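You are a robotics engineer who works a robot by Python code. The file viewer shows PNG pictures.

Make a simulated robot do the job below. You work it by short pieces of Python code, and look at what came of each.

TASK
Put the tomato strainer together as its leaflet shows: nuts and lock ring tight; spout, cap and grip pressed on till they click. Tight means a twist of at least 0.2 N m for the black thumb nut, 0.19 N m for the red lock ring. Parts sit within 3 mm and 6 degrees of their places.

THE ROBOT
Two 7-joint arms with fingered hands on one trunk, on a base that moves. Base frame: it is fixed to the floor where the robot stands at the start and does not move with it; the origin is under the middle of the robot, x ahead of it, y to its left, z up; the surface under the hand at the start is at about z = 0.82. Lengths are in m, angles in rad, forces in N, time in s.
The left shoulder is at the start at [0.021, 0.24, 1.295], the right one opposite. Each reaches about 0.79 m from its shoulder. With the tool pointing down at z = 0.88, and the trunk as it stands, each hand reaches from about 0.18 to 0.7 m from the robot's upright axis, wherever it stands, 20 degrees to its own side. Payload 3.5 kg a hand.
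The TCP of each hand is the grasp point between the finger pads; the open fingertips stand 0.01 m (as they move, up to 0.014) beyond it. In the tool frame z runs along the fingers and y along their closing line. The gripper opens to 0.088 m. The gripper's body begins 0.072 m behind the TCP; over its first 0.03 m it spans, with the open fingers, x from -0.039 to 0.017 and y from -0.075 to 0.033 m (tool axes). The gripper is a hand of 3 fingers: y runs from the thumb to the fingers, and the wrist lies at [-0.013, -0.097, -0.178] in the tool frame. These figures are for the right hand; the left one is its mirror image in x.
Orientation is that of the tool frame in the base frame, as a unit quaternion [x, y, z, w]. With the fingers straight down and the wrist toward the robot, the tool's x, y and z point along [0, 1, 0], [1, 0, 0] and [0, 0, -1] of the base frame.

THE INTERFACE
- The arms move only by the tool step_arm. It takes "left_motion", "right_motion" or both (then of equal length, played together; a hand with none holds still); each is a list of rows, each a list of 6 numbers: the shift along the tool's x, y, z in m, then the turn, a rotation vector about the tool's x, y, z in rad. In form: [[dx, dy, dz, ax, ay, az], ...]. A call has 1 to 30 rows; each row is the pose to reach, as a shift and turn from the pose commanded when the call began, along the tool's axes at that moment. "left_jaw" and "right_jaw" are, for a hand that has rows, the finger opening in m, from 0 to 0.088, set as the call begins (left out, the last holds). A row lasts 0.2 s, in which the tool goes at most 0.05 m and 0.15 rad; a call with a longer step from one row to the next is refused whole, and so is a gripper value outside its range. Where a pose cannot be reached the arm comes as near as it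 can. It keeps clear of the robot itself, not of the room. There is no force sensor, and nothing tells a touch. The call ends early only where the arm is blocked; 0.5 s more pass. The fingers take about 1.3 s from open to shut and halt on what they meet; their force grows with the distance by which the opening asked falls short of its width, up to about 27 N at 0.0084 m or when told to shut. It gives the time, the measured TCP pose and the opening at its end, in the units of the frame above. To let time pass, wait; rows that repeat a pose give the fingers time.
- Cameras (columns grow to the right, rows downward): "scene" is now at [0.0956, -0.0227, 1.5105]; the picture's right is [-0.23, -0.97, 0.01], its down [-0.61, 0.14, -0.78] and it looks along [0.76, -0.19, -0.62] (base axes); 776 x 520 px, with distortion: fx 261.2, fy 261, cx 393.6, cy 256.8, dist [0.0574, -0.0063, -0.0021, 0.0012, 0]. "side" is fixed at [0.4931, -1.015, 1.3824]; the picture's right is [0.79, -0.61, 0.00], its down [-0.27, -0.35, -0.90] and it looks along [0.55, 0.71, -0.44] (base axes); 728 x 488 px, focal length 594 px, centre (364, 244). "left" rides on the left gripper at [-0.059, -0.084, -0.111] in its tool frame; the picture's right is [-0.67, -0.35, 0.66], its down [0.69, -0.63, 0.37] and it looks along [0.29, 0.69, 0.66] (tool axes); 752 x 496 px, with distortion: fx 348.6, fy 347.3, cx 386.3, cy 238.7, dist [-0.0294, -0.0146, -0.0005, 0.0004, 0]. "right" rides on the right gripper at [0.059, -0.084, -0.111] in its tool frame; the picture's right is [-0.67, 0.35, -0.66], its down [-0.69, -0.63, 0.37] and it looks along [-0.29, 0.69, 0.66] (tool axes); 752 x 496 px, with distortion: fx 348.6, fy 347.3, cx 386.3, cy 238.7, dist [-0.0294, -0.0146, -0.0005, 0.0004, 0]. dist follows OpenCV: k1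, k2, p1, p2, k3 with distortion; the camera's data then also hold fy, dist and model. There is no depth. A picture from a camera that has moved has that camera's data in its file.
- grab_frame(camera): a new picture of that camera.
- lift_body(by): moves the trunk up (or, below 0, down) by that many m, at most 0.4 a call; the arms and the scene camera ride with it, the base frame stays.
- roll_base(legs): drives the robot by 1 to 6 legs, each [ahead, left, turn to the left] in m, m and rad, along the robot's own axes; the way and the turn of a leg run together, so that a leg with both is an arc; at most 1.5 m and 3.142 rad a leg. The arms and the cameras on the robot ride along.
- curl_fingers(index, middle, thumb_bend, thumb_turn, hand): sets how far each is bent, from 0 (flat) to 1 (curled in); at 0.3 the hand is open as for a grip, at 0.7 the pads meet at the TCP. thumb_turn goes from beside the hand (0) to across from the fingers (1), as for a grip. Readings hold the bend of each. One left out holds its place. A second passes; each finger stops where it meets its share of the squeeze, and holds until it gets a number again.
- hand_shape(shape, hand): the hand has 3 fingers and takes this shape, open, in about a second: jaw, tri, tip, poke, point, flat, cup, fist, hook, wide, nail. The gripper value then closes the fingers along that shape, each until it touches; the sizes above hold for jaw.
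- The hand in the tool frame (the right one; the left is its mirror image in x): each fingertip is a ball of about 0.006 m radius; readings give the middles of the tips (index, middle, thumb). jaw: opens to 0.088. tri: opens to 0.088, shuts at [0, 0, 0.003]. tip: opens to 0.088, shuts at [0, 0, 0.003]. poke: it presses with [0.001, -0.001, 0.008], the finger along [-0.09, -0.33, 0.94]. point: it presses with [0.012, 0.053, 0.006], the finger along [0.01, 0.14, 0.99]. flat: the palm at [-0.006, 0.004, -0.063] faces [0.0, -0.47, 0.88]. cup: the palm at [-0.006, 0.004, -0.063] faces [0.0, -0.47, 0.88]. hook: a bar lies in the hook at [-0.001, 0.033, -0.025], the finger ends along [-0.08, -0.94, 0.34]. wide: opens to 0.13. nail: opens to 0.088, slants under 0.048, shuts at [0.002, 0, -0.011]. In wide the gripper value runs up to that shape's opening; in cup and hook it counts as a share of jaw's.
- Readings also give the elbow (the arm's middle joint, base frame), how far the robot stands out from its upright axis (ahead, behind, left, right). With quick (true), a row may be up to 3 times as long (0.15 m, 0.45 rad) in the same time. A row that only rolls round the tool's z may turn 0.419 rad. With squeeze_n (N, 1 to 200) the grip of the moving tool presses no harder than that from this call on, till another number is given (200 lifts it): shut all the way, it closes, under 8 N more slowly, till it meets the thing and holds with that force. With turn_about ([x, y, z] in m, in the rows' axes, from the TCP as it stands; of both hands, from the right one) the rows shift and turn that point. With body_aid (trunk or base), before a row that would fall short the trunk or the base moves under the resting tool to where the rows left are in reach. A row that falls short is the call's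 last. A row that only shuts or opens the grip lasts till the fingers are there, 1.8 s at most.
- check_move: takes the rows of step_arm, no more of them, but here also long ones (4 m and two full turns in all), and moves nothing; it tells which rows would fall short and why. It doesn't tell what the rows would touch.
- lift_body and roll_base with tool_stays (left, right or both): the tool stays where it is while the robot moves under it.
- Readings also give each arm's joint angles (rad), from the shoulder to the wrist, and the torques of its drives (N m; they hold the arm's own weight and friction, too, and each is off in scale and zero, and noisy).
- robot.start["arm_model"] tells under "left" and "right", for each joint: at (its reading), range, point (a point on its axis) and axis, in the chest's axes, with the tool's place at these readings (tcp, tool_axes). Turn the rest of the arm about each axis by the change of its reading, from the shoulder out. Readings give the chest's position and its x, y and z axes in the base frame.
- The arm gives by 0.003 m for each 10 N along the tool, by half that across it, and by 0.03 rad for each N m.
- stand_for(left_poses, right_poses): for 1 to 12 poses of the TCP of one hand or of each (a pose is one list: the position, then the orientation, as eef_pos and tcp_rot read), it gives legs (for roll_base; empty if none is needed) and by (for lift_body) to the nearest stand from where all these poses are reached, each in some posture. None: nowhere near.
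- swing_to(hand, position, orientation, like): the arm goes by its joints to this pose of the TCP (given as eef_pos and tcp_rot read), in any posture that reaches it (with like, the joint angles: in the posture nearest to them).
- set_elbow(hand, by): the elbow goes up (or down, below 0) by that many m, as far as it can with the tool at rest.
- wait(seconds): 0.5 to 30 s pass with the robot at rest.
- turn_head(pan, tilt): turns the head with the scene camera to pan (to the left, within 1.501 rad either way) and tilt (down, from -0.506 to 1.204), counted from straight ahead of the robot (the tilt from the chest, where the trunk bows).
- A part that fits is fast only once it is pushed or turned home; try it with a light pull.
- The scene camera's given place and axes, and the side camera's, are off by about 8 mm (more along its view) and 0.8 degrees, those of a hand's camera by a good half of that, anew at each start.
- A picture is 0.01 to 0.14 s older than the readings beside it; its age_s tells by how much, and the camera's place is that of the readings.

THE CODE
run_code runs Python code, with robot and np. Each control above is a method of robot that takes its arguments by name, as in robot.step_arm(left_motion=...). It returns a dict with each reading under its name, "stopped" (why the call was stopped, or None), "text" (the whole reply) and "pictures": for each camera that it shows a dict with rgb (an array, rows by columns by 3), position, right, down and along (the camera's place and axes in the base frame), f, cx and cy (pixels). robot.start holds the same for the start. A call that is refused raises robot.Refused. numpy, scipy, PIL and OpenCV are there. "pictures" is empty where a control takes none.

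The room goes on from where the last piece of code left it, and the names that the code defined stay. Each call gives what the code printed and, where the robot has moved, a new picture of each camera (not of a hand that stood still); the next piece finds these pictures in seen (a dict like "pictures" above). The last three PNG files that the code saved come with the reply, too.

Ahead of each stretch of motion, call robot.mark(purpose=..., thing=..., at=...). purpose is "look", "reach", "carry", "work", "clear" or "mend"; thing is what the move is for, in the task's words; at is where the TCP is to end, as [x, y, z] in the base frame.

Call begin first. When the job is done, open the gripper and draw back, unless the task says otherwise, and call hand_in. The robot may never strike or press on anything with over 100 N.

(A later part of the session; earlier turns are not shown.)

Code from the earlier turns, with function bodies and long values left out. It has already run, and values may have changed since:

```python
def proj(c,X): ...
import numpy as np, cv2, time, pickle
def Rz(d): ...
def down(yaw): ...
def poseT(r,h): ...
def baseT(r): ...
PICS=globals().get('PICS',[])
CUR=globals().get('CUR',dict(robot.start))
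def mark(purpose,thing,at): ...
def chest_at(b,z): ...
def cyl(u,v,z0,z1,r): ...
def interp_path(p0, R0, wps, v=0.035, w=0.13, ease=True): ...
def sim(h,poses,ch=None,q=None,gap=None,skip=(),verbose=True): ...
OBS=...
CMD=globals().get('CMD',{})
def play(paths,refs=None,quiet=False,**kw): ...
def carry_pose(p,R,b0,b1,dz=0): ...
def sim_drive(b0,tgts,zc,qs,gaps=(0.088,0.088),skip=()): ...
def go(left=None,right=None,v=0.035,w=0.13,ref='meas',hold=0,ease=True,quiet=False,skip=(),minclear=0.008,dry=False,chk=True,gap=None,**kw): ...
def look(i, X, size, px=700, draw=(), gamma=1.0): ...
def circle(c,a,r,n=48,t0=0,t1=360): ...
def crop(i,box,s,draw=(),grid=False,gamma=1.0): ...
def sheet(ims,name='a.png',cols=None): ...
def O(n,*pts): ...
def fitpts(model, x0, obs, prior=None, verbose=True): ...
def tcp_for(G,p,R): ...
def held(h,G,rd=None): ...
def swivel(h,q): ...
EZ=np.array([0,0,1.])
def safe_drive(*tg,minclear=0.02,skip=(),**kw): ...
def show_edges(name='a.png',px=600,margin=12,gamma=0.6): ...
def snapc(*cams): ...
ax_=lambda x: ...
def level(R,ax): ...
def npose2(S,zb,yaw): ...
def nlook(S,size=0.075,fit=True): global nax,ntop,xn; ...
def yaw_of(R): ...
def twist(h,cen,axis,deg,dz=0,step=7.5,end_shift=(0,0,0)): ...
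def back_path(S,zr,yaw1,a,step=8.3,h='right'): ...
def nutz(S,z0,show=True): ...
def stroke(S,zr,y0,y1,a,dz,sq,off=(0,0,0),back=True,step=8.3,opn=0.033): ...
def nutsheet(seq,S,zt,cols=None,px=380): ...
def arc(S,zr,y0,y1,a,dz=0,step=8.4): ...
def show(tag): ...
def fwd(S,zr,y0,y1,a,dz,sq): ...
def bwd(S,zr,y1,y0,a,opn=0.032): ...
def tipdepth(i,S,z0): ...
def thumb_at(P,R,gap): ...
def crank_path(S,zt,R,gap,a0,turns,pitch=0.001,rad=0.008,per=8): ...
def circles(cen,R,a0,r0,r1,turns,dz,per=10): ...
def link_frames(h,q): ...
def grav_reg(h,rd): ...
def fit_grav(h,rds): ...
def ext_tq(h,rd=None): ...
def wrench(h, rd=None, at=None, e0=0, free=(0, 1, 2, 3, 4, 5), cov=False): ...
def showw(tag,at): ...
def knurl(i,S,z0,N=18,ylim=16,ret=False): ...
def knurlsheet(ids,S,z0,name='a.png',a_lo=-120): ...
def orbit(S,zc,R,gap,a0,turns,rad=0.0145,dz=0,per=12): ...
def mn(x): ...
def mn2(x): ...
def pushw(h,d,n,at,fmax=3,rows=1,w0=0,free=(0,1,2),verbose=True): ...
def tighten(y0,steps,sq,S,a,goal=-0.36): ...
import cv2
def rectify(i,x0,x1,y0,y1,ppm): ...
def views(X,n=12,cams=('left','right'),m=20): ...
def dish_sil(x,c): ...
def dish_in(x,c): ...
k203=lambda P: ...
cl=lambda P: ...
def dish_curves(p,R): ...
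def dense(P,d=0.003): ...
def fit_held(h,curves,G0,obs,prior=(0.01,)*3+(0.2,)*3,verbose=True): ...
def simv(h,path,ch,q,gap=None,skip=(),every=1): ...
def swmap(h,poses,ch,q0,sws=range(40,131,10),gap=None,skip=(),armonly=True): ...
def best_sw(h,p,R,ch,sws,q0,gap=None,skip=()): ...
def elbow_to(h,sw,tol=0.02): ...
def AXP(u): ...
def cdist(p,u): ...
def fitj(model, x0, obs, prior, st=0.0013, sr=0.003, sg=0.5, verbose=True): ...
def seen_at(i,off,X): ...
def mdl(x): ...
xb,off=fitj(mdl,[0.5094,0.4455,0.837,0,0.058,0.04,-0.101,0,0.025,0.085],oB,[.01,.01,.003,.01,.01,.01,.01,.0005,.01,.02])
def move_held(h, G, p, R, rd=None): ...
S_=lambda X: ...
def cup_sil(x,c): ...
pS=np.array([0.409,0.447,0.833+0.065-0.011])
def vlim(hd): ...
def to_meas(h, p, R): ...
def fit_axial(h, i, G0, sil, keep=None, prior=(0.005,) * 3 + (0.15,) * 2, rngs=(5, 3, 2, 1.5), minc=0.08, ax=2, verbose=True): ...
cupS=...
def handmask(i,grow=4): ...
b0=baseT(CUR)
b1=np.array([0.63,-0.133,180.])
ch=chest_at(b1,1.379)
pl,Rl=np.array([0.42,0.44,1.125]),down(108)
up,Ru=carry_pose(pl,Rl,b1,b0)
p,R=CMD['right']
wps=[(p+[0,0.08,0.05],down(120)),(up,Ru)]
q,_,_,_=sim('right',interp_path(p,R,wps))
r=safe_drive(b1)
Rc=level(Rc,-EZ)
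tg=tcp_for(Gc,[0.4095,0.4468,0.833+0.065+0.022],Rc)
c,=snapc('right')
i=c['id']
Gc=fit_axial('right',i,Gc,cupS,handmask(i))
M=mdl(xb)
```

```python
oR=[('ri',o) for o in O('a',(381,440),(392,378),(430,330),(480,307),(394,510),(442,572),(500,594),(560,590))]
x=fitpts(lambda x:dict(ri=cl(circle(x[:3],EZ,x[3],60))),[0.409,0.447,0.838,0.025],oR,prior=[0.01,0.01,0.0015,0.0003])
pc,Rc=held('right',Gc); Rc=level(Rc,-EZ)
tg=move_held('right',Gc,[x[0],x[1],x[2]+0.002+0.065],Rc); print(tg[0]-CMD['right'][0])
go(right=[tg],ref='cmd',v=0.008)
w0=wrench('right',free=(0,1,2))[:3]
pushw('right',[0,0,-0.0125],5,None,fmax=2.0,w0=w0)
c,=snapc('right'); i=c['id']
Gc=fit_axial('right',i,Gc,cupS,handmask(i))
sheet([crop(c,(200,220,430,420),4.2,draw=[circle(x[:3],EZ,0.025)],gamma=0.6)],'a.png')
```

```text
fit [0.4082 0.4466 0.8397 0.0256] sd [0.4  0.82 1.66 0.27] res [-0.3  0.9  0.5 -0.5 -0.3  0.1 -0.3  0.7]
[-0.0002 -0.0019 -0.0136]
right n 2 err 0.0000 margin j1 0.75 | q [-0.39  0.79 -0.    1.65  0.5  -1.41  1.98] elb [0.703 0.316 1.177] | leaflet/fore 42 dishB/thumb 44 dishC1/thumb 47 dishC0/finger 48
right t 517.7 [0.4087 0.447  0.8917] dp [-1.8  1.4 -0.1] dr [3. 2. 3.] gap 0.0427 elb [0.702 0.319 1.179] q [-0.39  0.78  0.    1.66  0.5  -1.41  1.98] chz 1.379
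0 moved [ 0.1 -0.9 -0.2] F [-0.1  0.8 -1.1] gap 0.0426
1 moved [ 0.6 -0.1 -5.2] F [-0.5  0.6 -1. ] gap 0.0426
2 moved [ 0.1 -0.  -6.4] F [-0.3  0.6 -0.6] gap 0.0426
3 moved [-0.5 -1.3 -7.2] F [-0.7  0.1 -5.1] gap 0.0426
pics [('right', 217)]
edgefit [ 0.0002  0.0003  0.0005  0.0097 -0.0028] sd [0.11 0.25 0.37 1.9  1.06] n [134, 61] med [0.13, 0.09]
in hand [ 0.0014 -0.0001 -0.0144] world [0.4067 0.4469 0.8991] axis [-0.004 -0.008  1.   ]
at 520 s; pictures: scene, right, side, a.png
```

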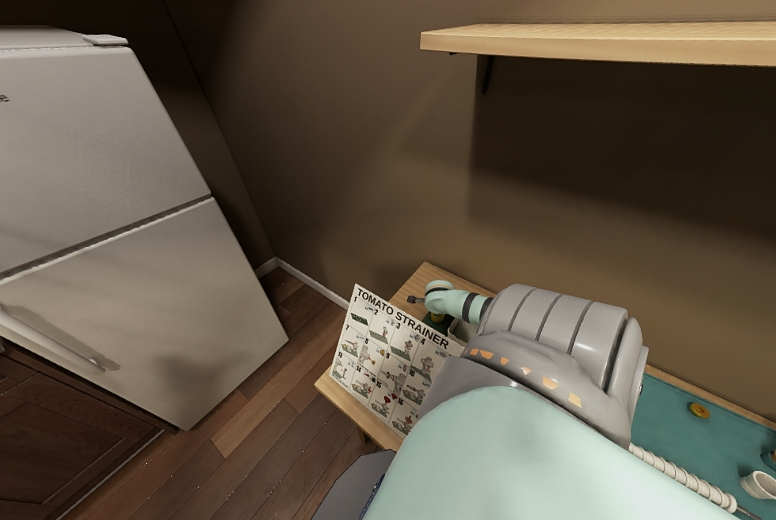

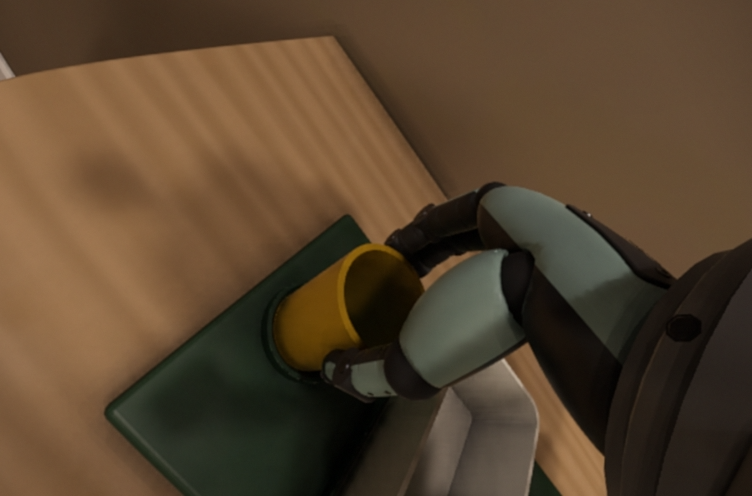

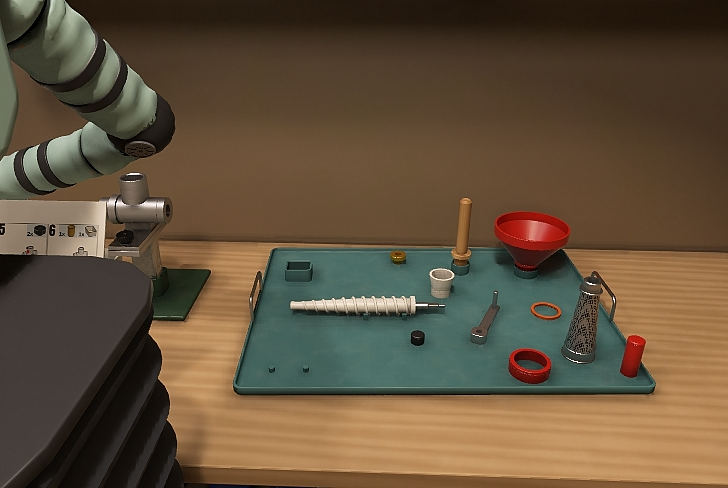

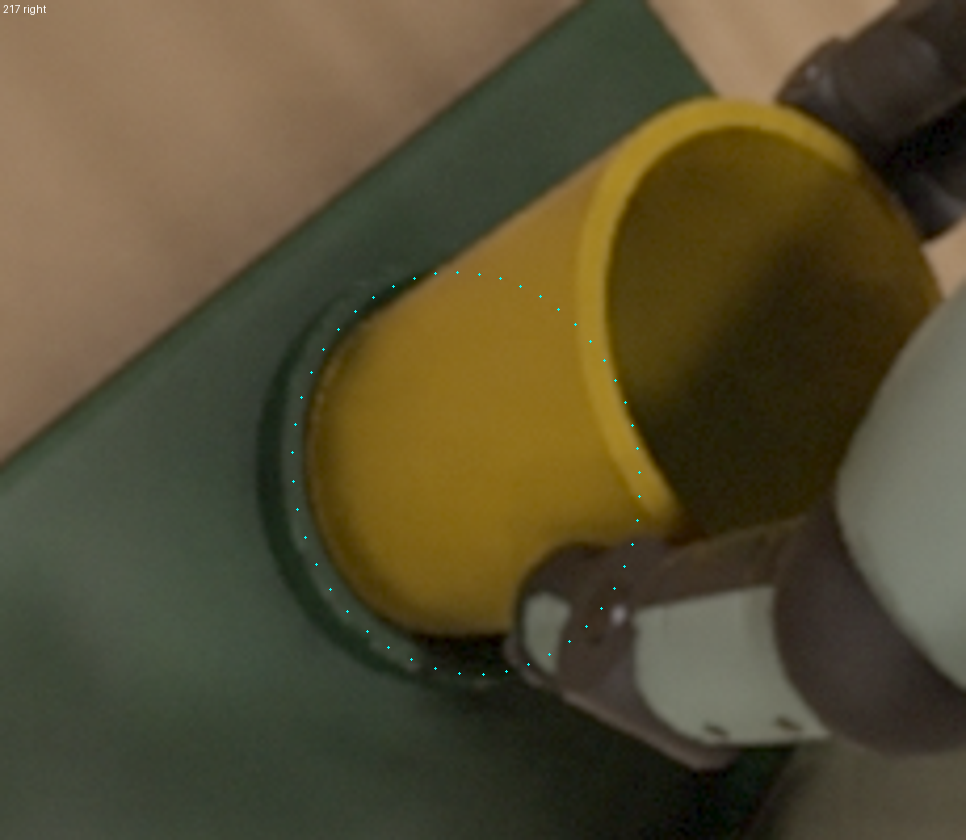

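```python
p,R=CMD['right']
mark('clear','yellow cup',p+[0,0,0.07])
play({'right':[(p+[0,0,0.001],R)]*2+[(p+[0,0,0.012],R),(p+[0,0,0.04],R),(p+[0,0,0.07],R)]},right_jaw=0.072)
c,=snapc('right'); OBS['cup']=cyl(0.4075,0.447,0.83,0.899,0.026)
Xa=np.array([1.0,0.392,0.843]); va=views(Xa,20)
sheet([crop(c,(0,0,752,496),2,gamma=0.6)],'b.png')
sheet([look(i,Xa,0.32,900,gamma=0.9) for i in va[:4]],'a.png',2)
```

```text
right t 521.4 [0.4081 0.4458 0.9544] dp [-2.4  0.2  2.6] dr [3. 2. 3.] gap 0.0727 elb [0.715 0.329 1.194] q [-0.45  0.84  0.12  1.85  0.66 -1.6   1.99] chz 1.379
pics [('right', 218)]
[(1002, 21, 'r', 73, 105), (992, 215, 'r', 34, 121), (826, 102, 'r', 56, -153), (724, 91, 'r', 11, 149), (616, 87, 'r', 33, 149), (574, 209, 'r', 13, -14), (529, 15, 'r', 24, 45), (472, 52, 'l', 32, 5), (452, 3, 'r', 26, 22), (343, 7, 'r', 19, 28)]
at 521 s; pictures: scene, right, side, b.png, a.png
```

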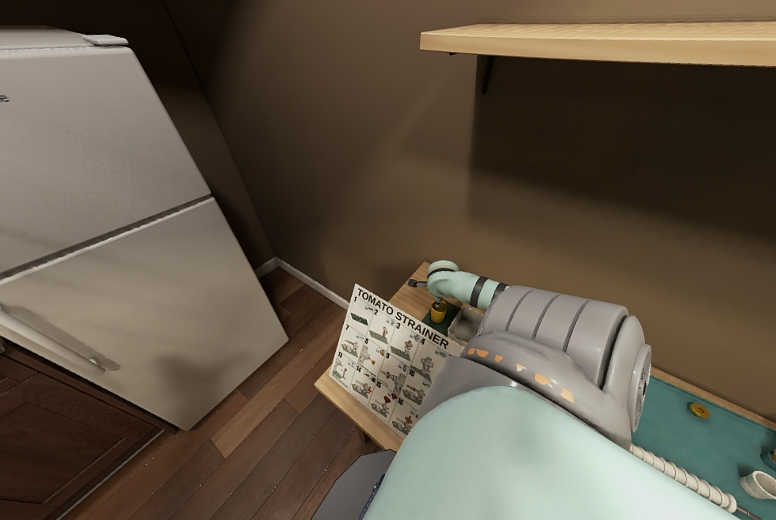

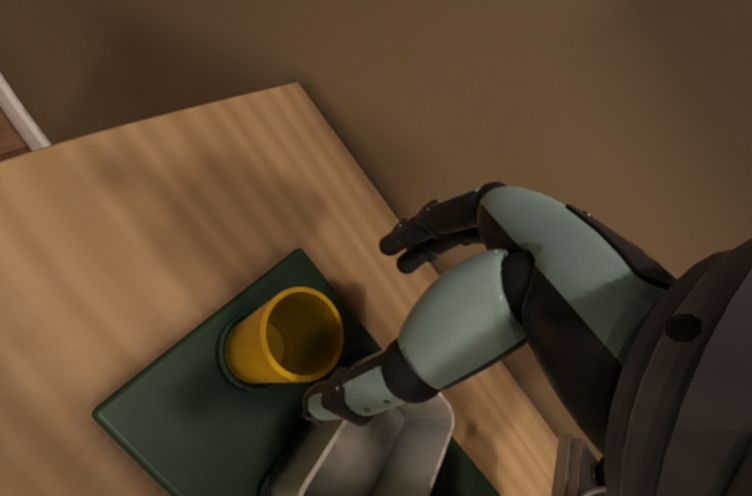

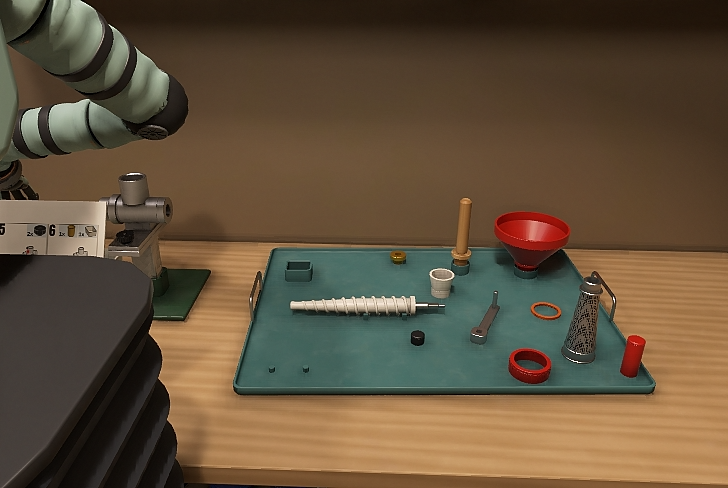

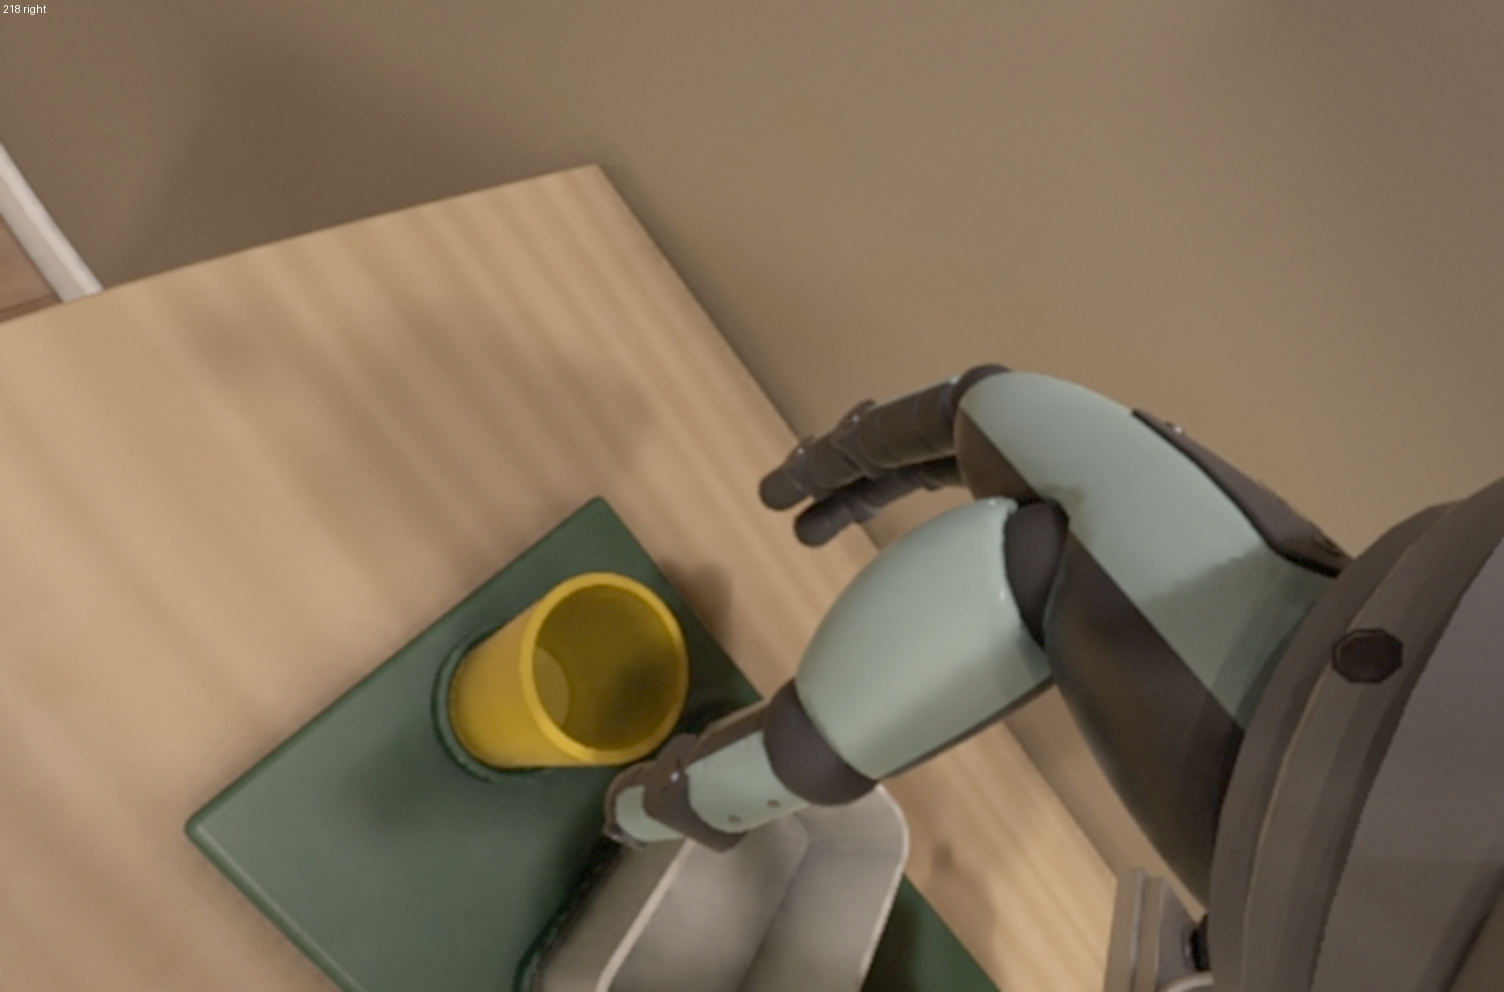

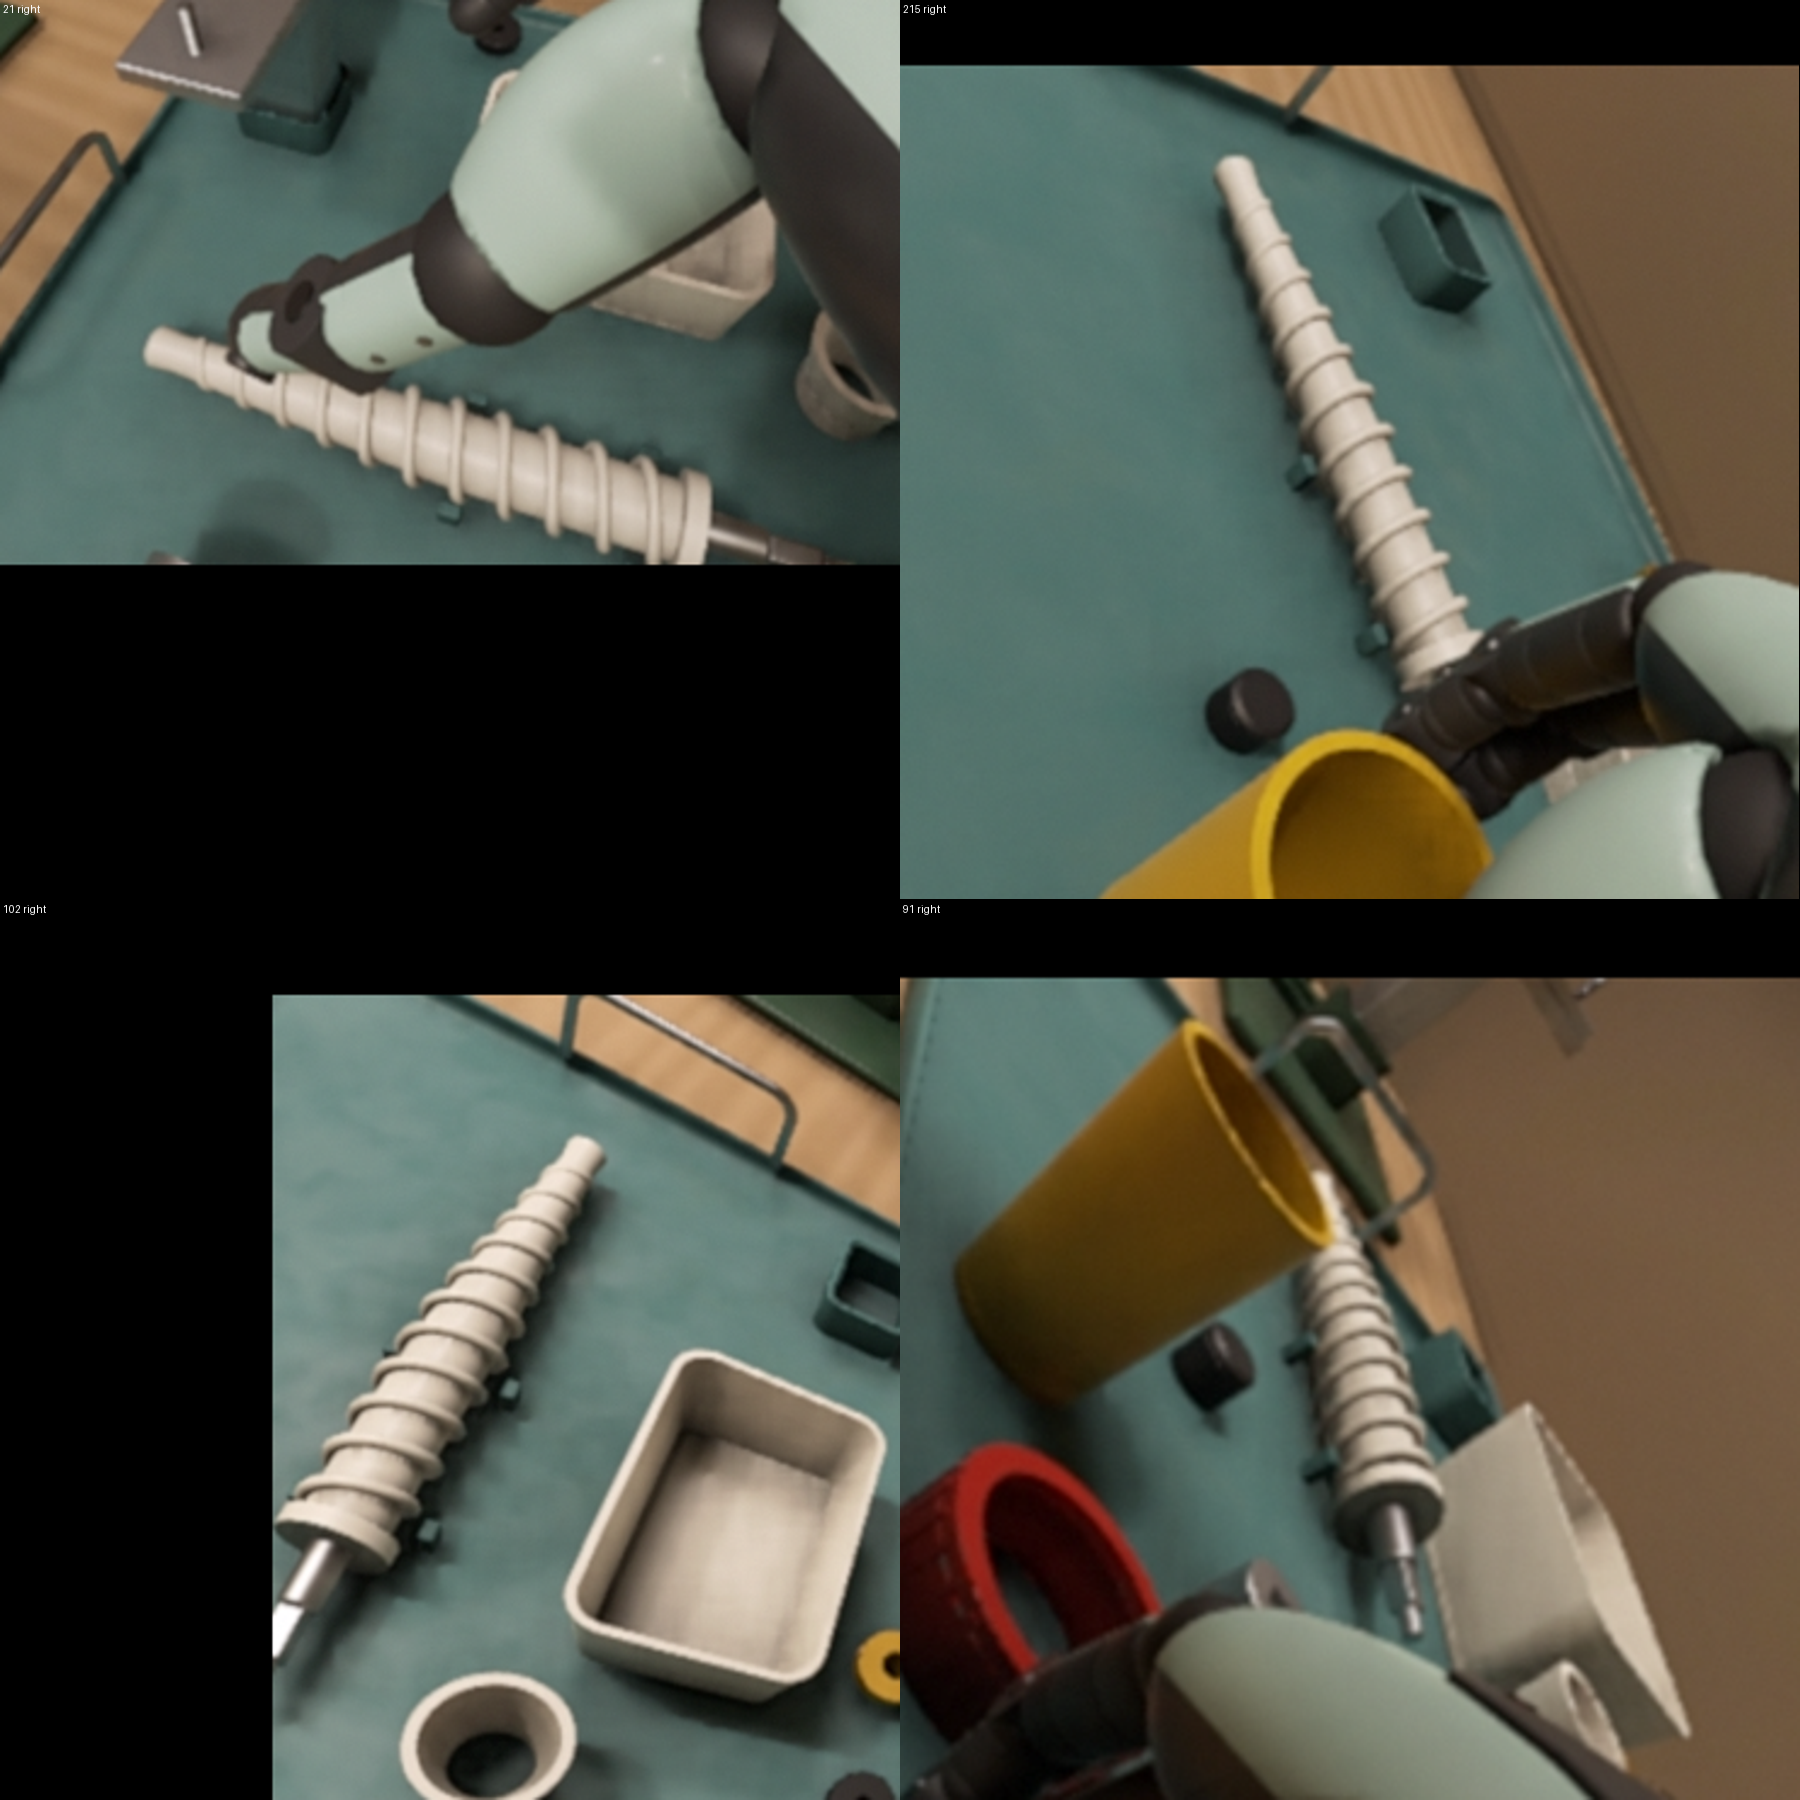

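```python
Xs=np.array([1.11,0.397,0.843]); vs=views(Xs,12,m=10); Xt=np.array([0.89,0.388,0.843]); vt=views(Xt,12,m=10)
sheet([look(i,Xs,0.09,600,gamma=0.8) for i in vs[:6]],'a.png',3)
sheet([look(i,Xt,0.08,600,gamma=0.8) for i in vt[:6]],'b.png',3)
```

```text
[(1076, 215, 'r', 37, 99), (877, 91, 'r', 14, 139), (702, 87, 'r', 39, 140), (490, 209, 'r', 11, -12), (473, 15, 'r', 21, 39), (418, 52, 'l', 28, 5), (402, 3, 'r', 23, 20), (313, 7, 'r', 18, 25)]
[(1183, 49, 'r', 38, 128), (1007, 46, 'r', 49, 128), (938, 21, 'r', 64, 145), (854, 215, 'r', 28, 136), (716, 102, 'r', 46, -161), (689, 212, 'r', 17, -17), (645, 16, 'r', 38, 60), (606, 91, 'r', 10, 155), (590, 15, 'r', 27, 54), (539, 52, 'l', 37, 6), (538, 87, 'r', 29, 155), (512, 3, 'r', 30, 26)]
at 521 s; pictures: a.png, b.png
```

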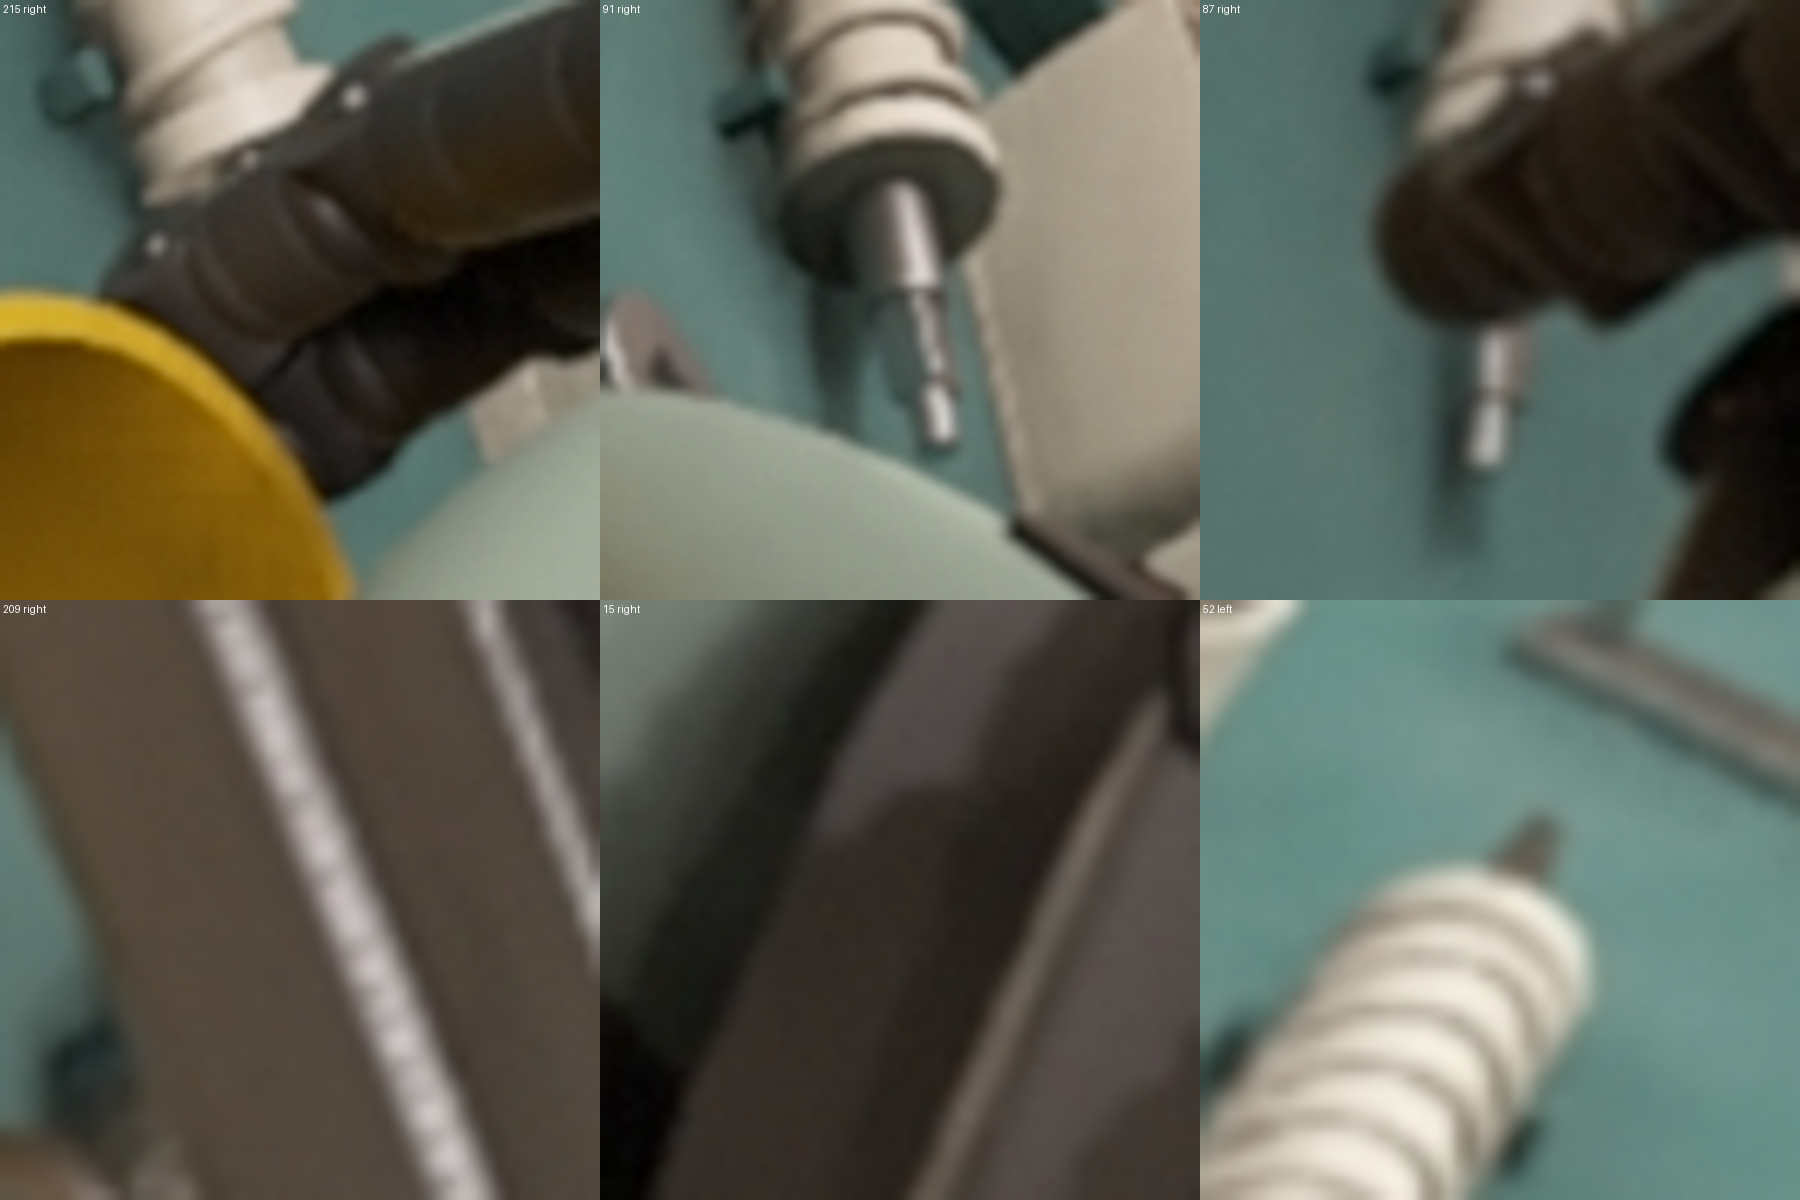

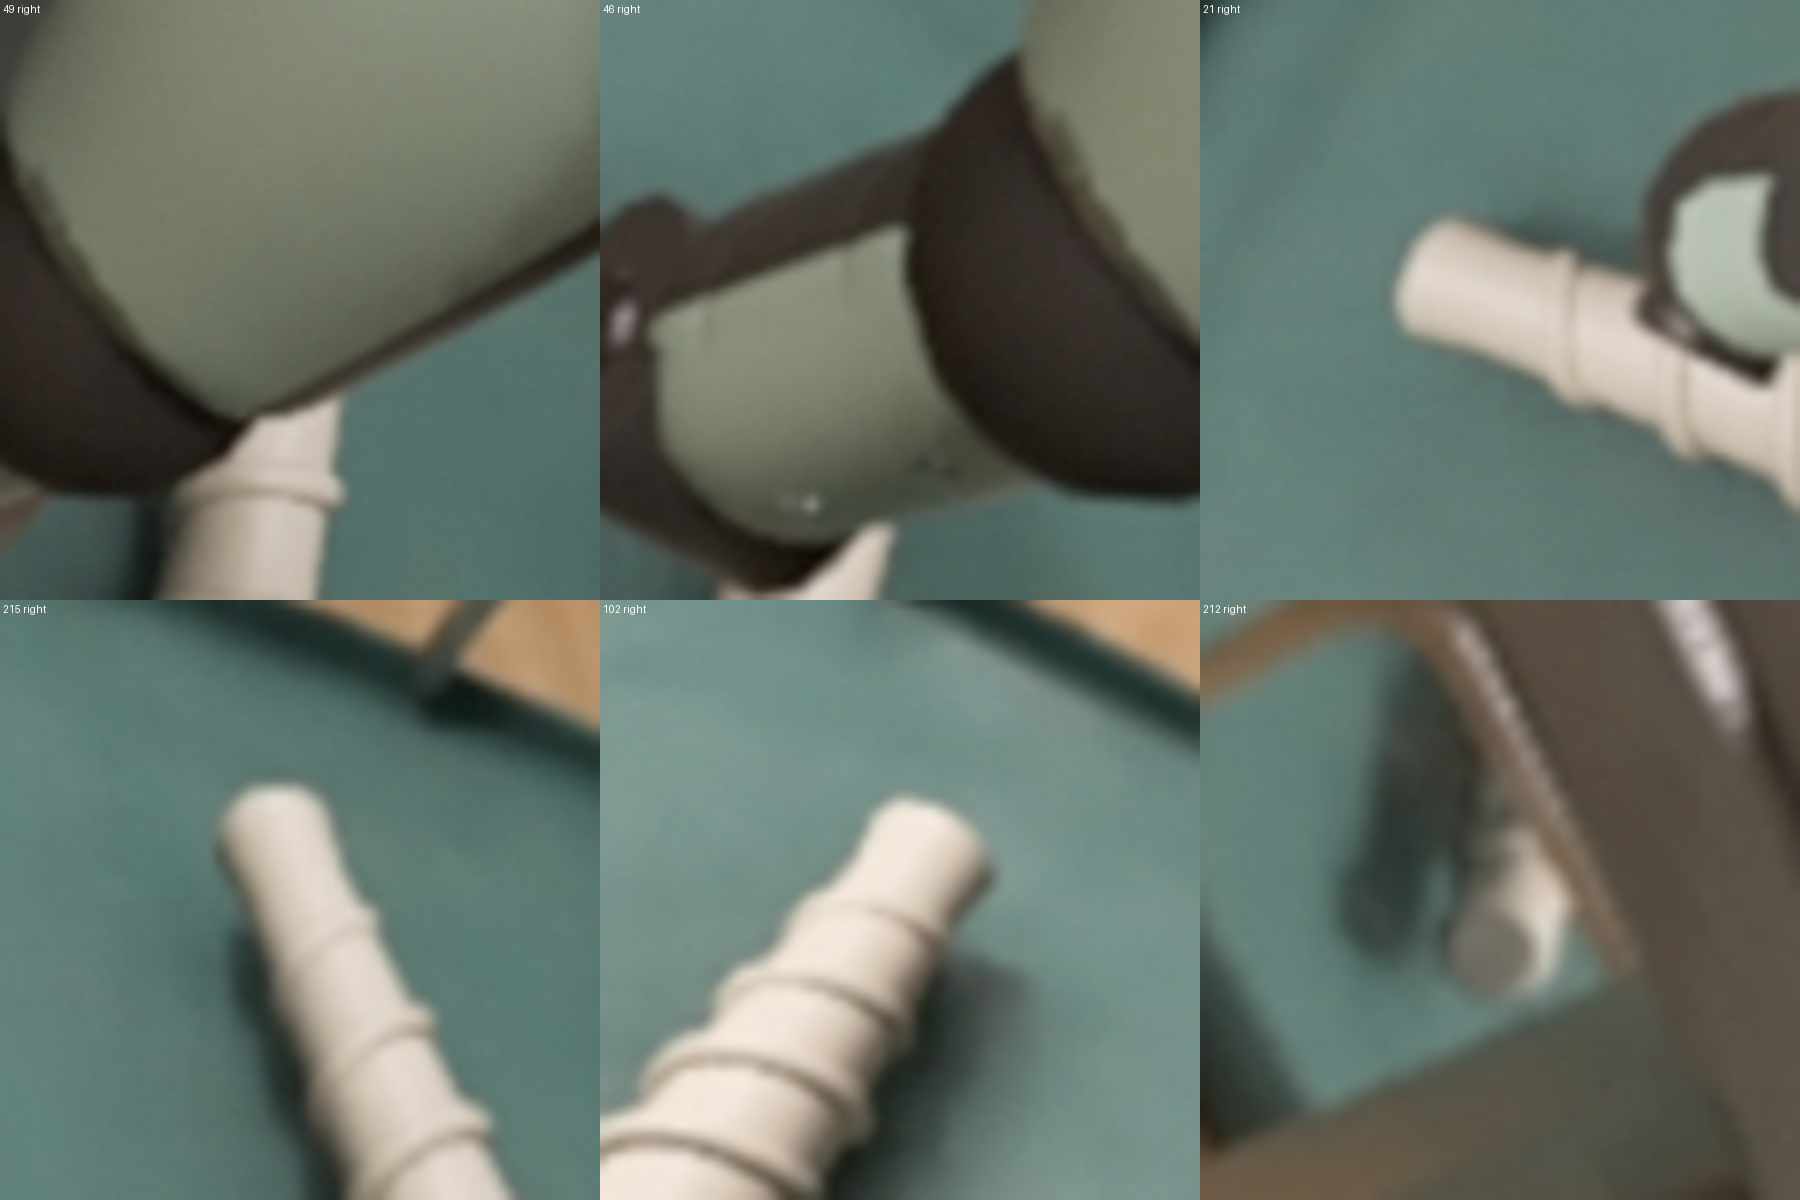

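```python
Xm=AXP(0.57); vm=views(Xm,14,m=10)
sheet([look(i,Xm,0.085,640,gamma=0.6) for i in (207,209,212)+tuple(v for v in vm if v<200)[:3]],'a.png',3)
sheet([look(i,Xm,0.085,640,gamma=0.6) for i in tuple(v for v in vm if v<200)[3:9]],'b.png',3)
```

```text
[(2780, 140, 'r', 52, 144), (2300, 171, 'r', 45, 175), (2247, 41, 'r', 9, 146), (2196, 33, 'r', 35, 147), (2152, 29, 'r', 18, 147), (2125, 170, 'r', 40, -178), (2099, 157, 'r', 46, -169), (2076, 212, 'r', -1, -32), (2072, 100, 'r', 38, -167), (1871, 168, 'r', 34, -158), (1861, 139, 'r', 31, -164), (1805, 185, 'r', 28, 127), (1792, 78, 'r', 61, 75), (1787, 187, 'r', 28, 162)]
at 521 s; pictures: a.png, b.png
```

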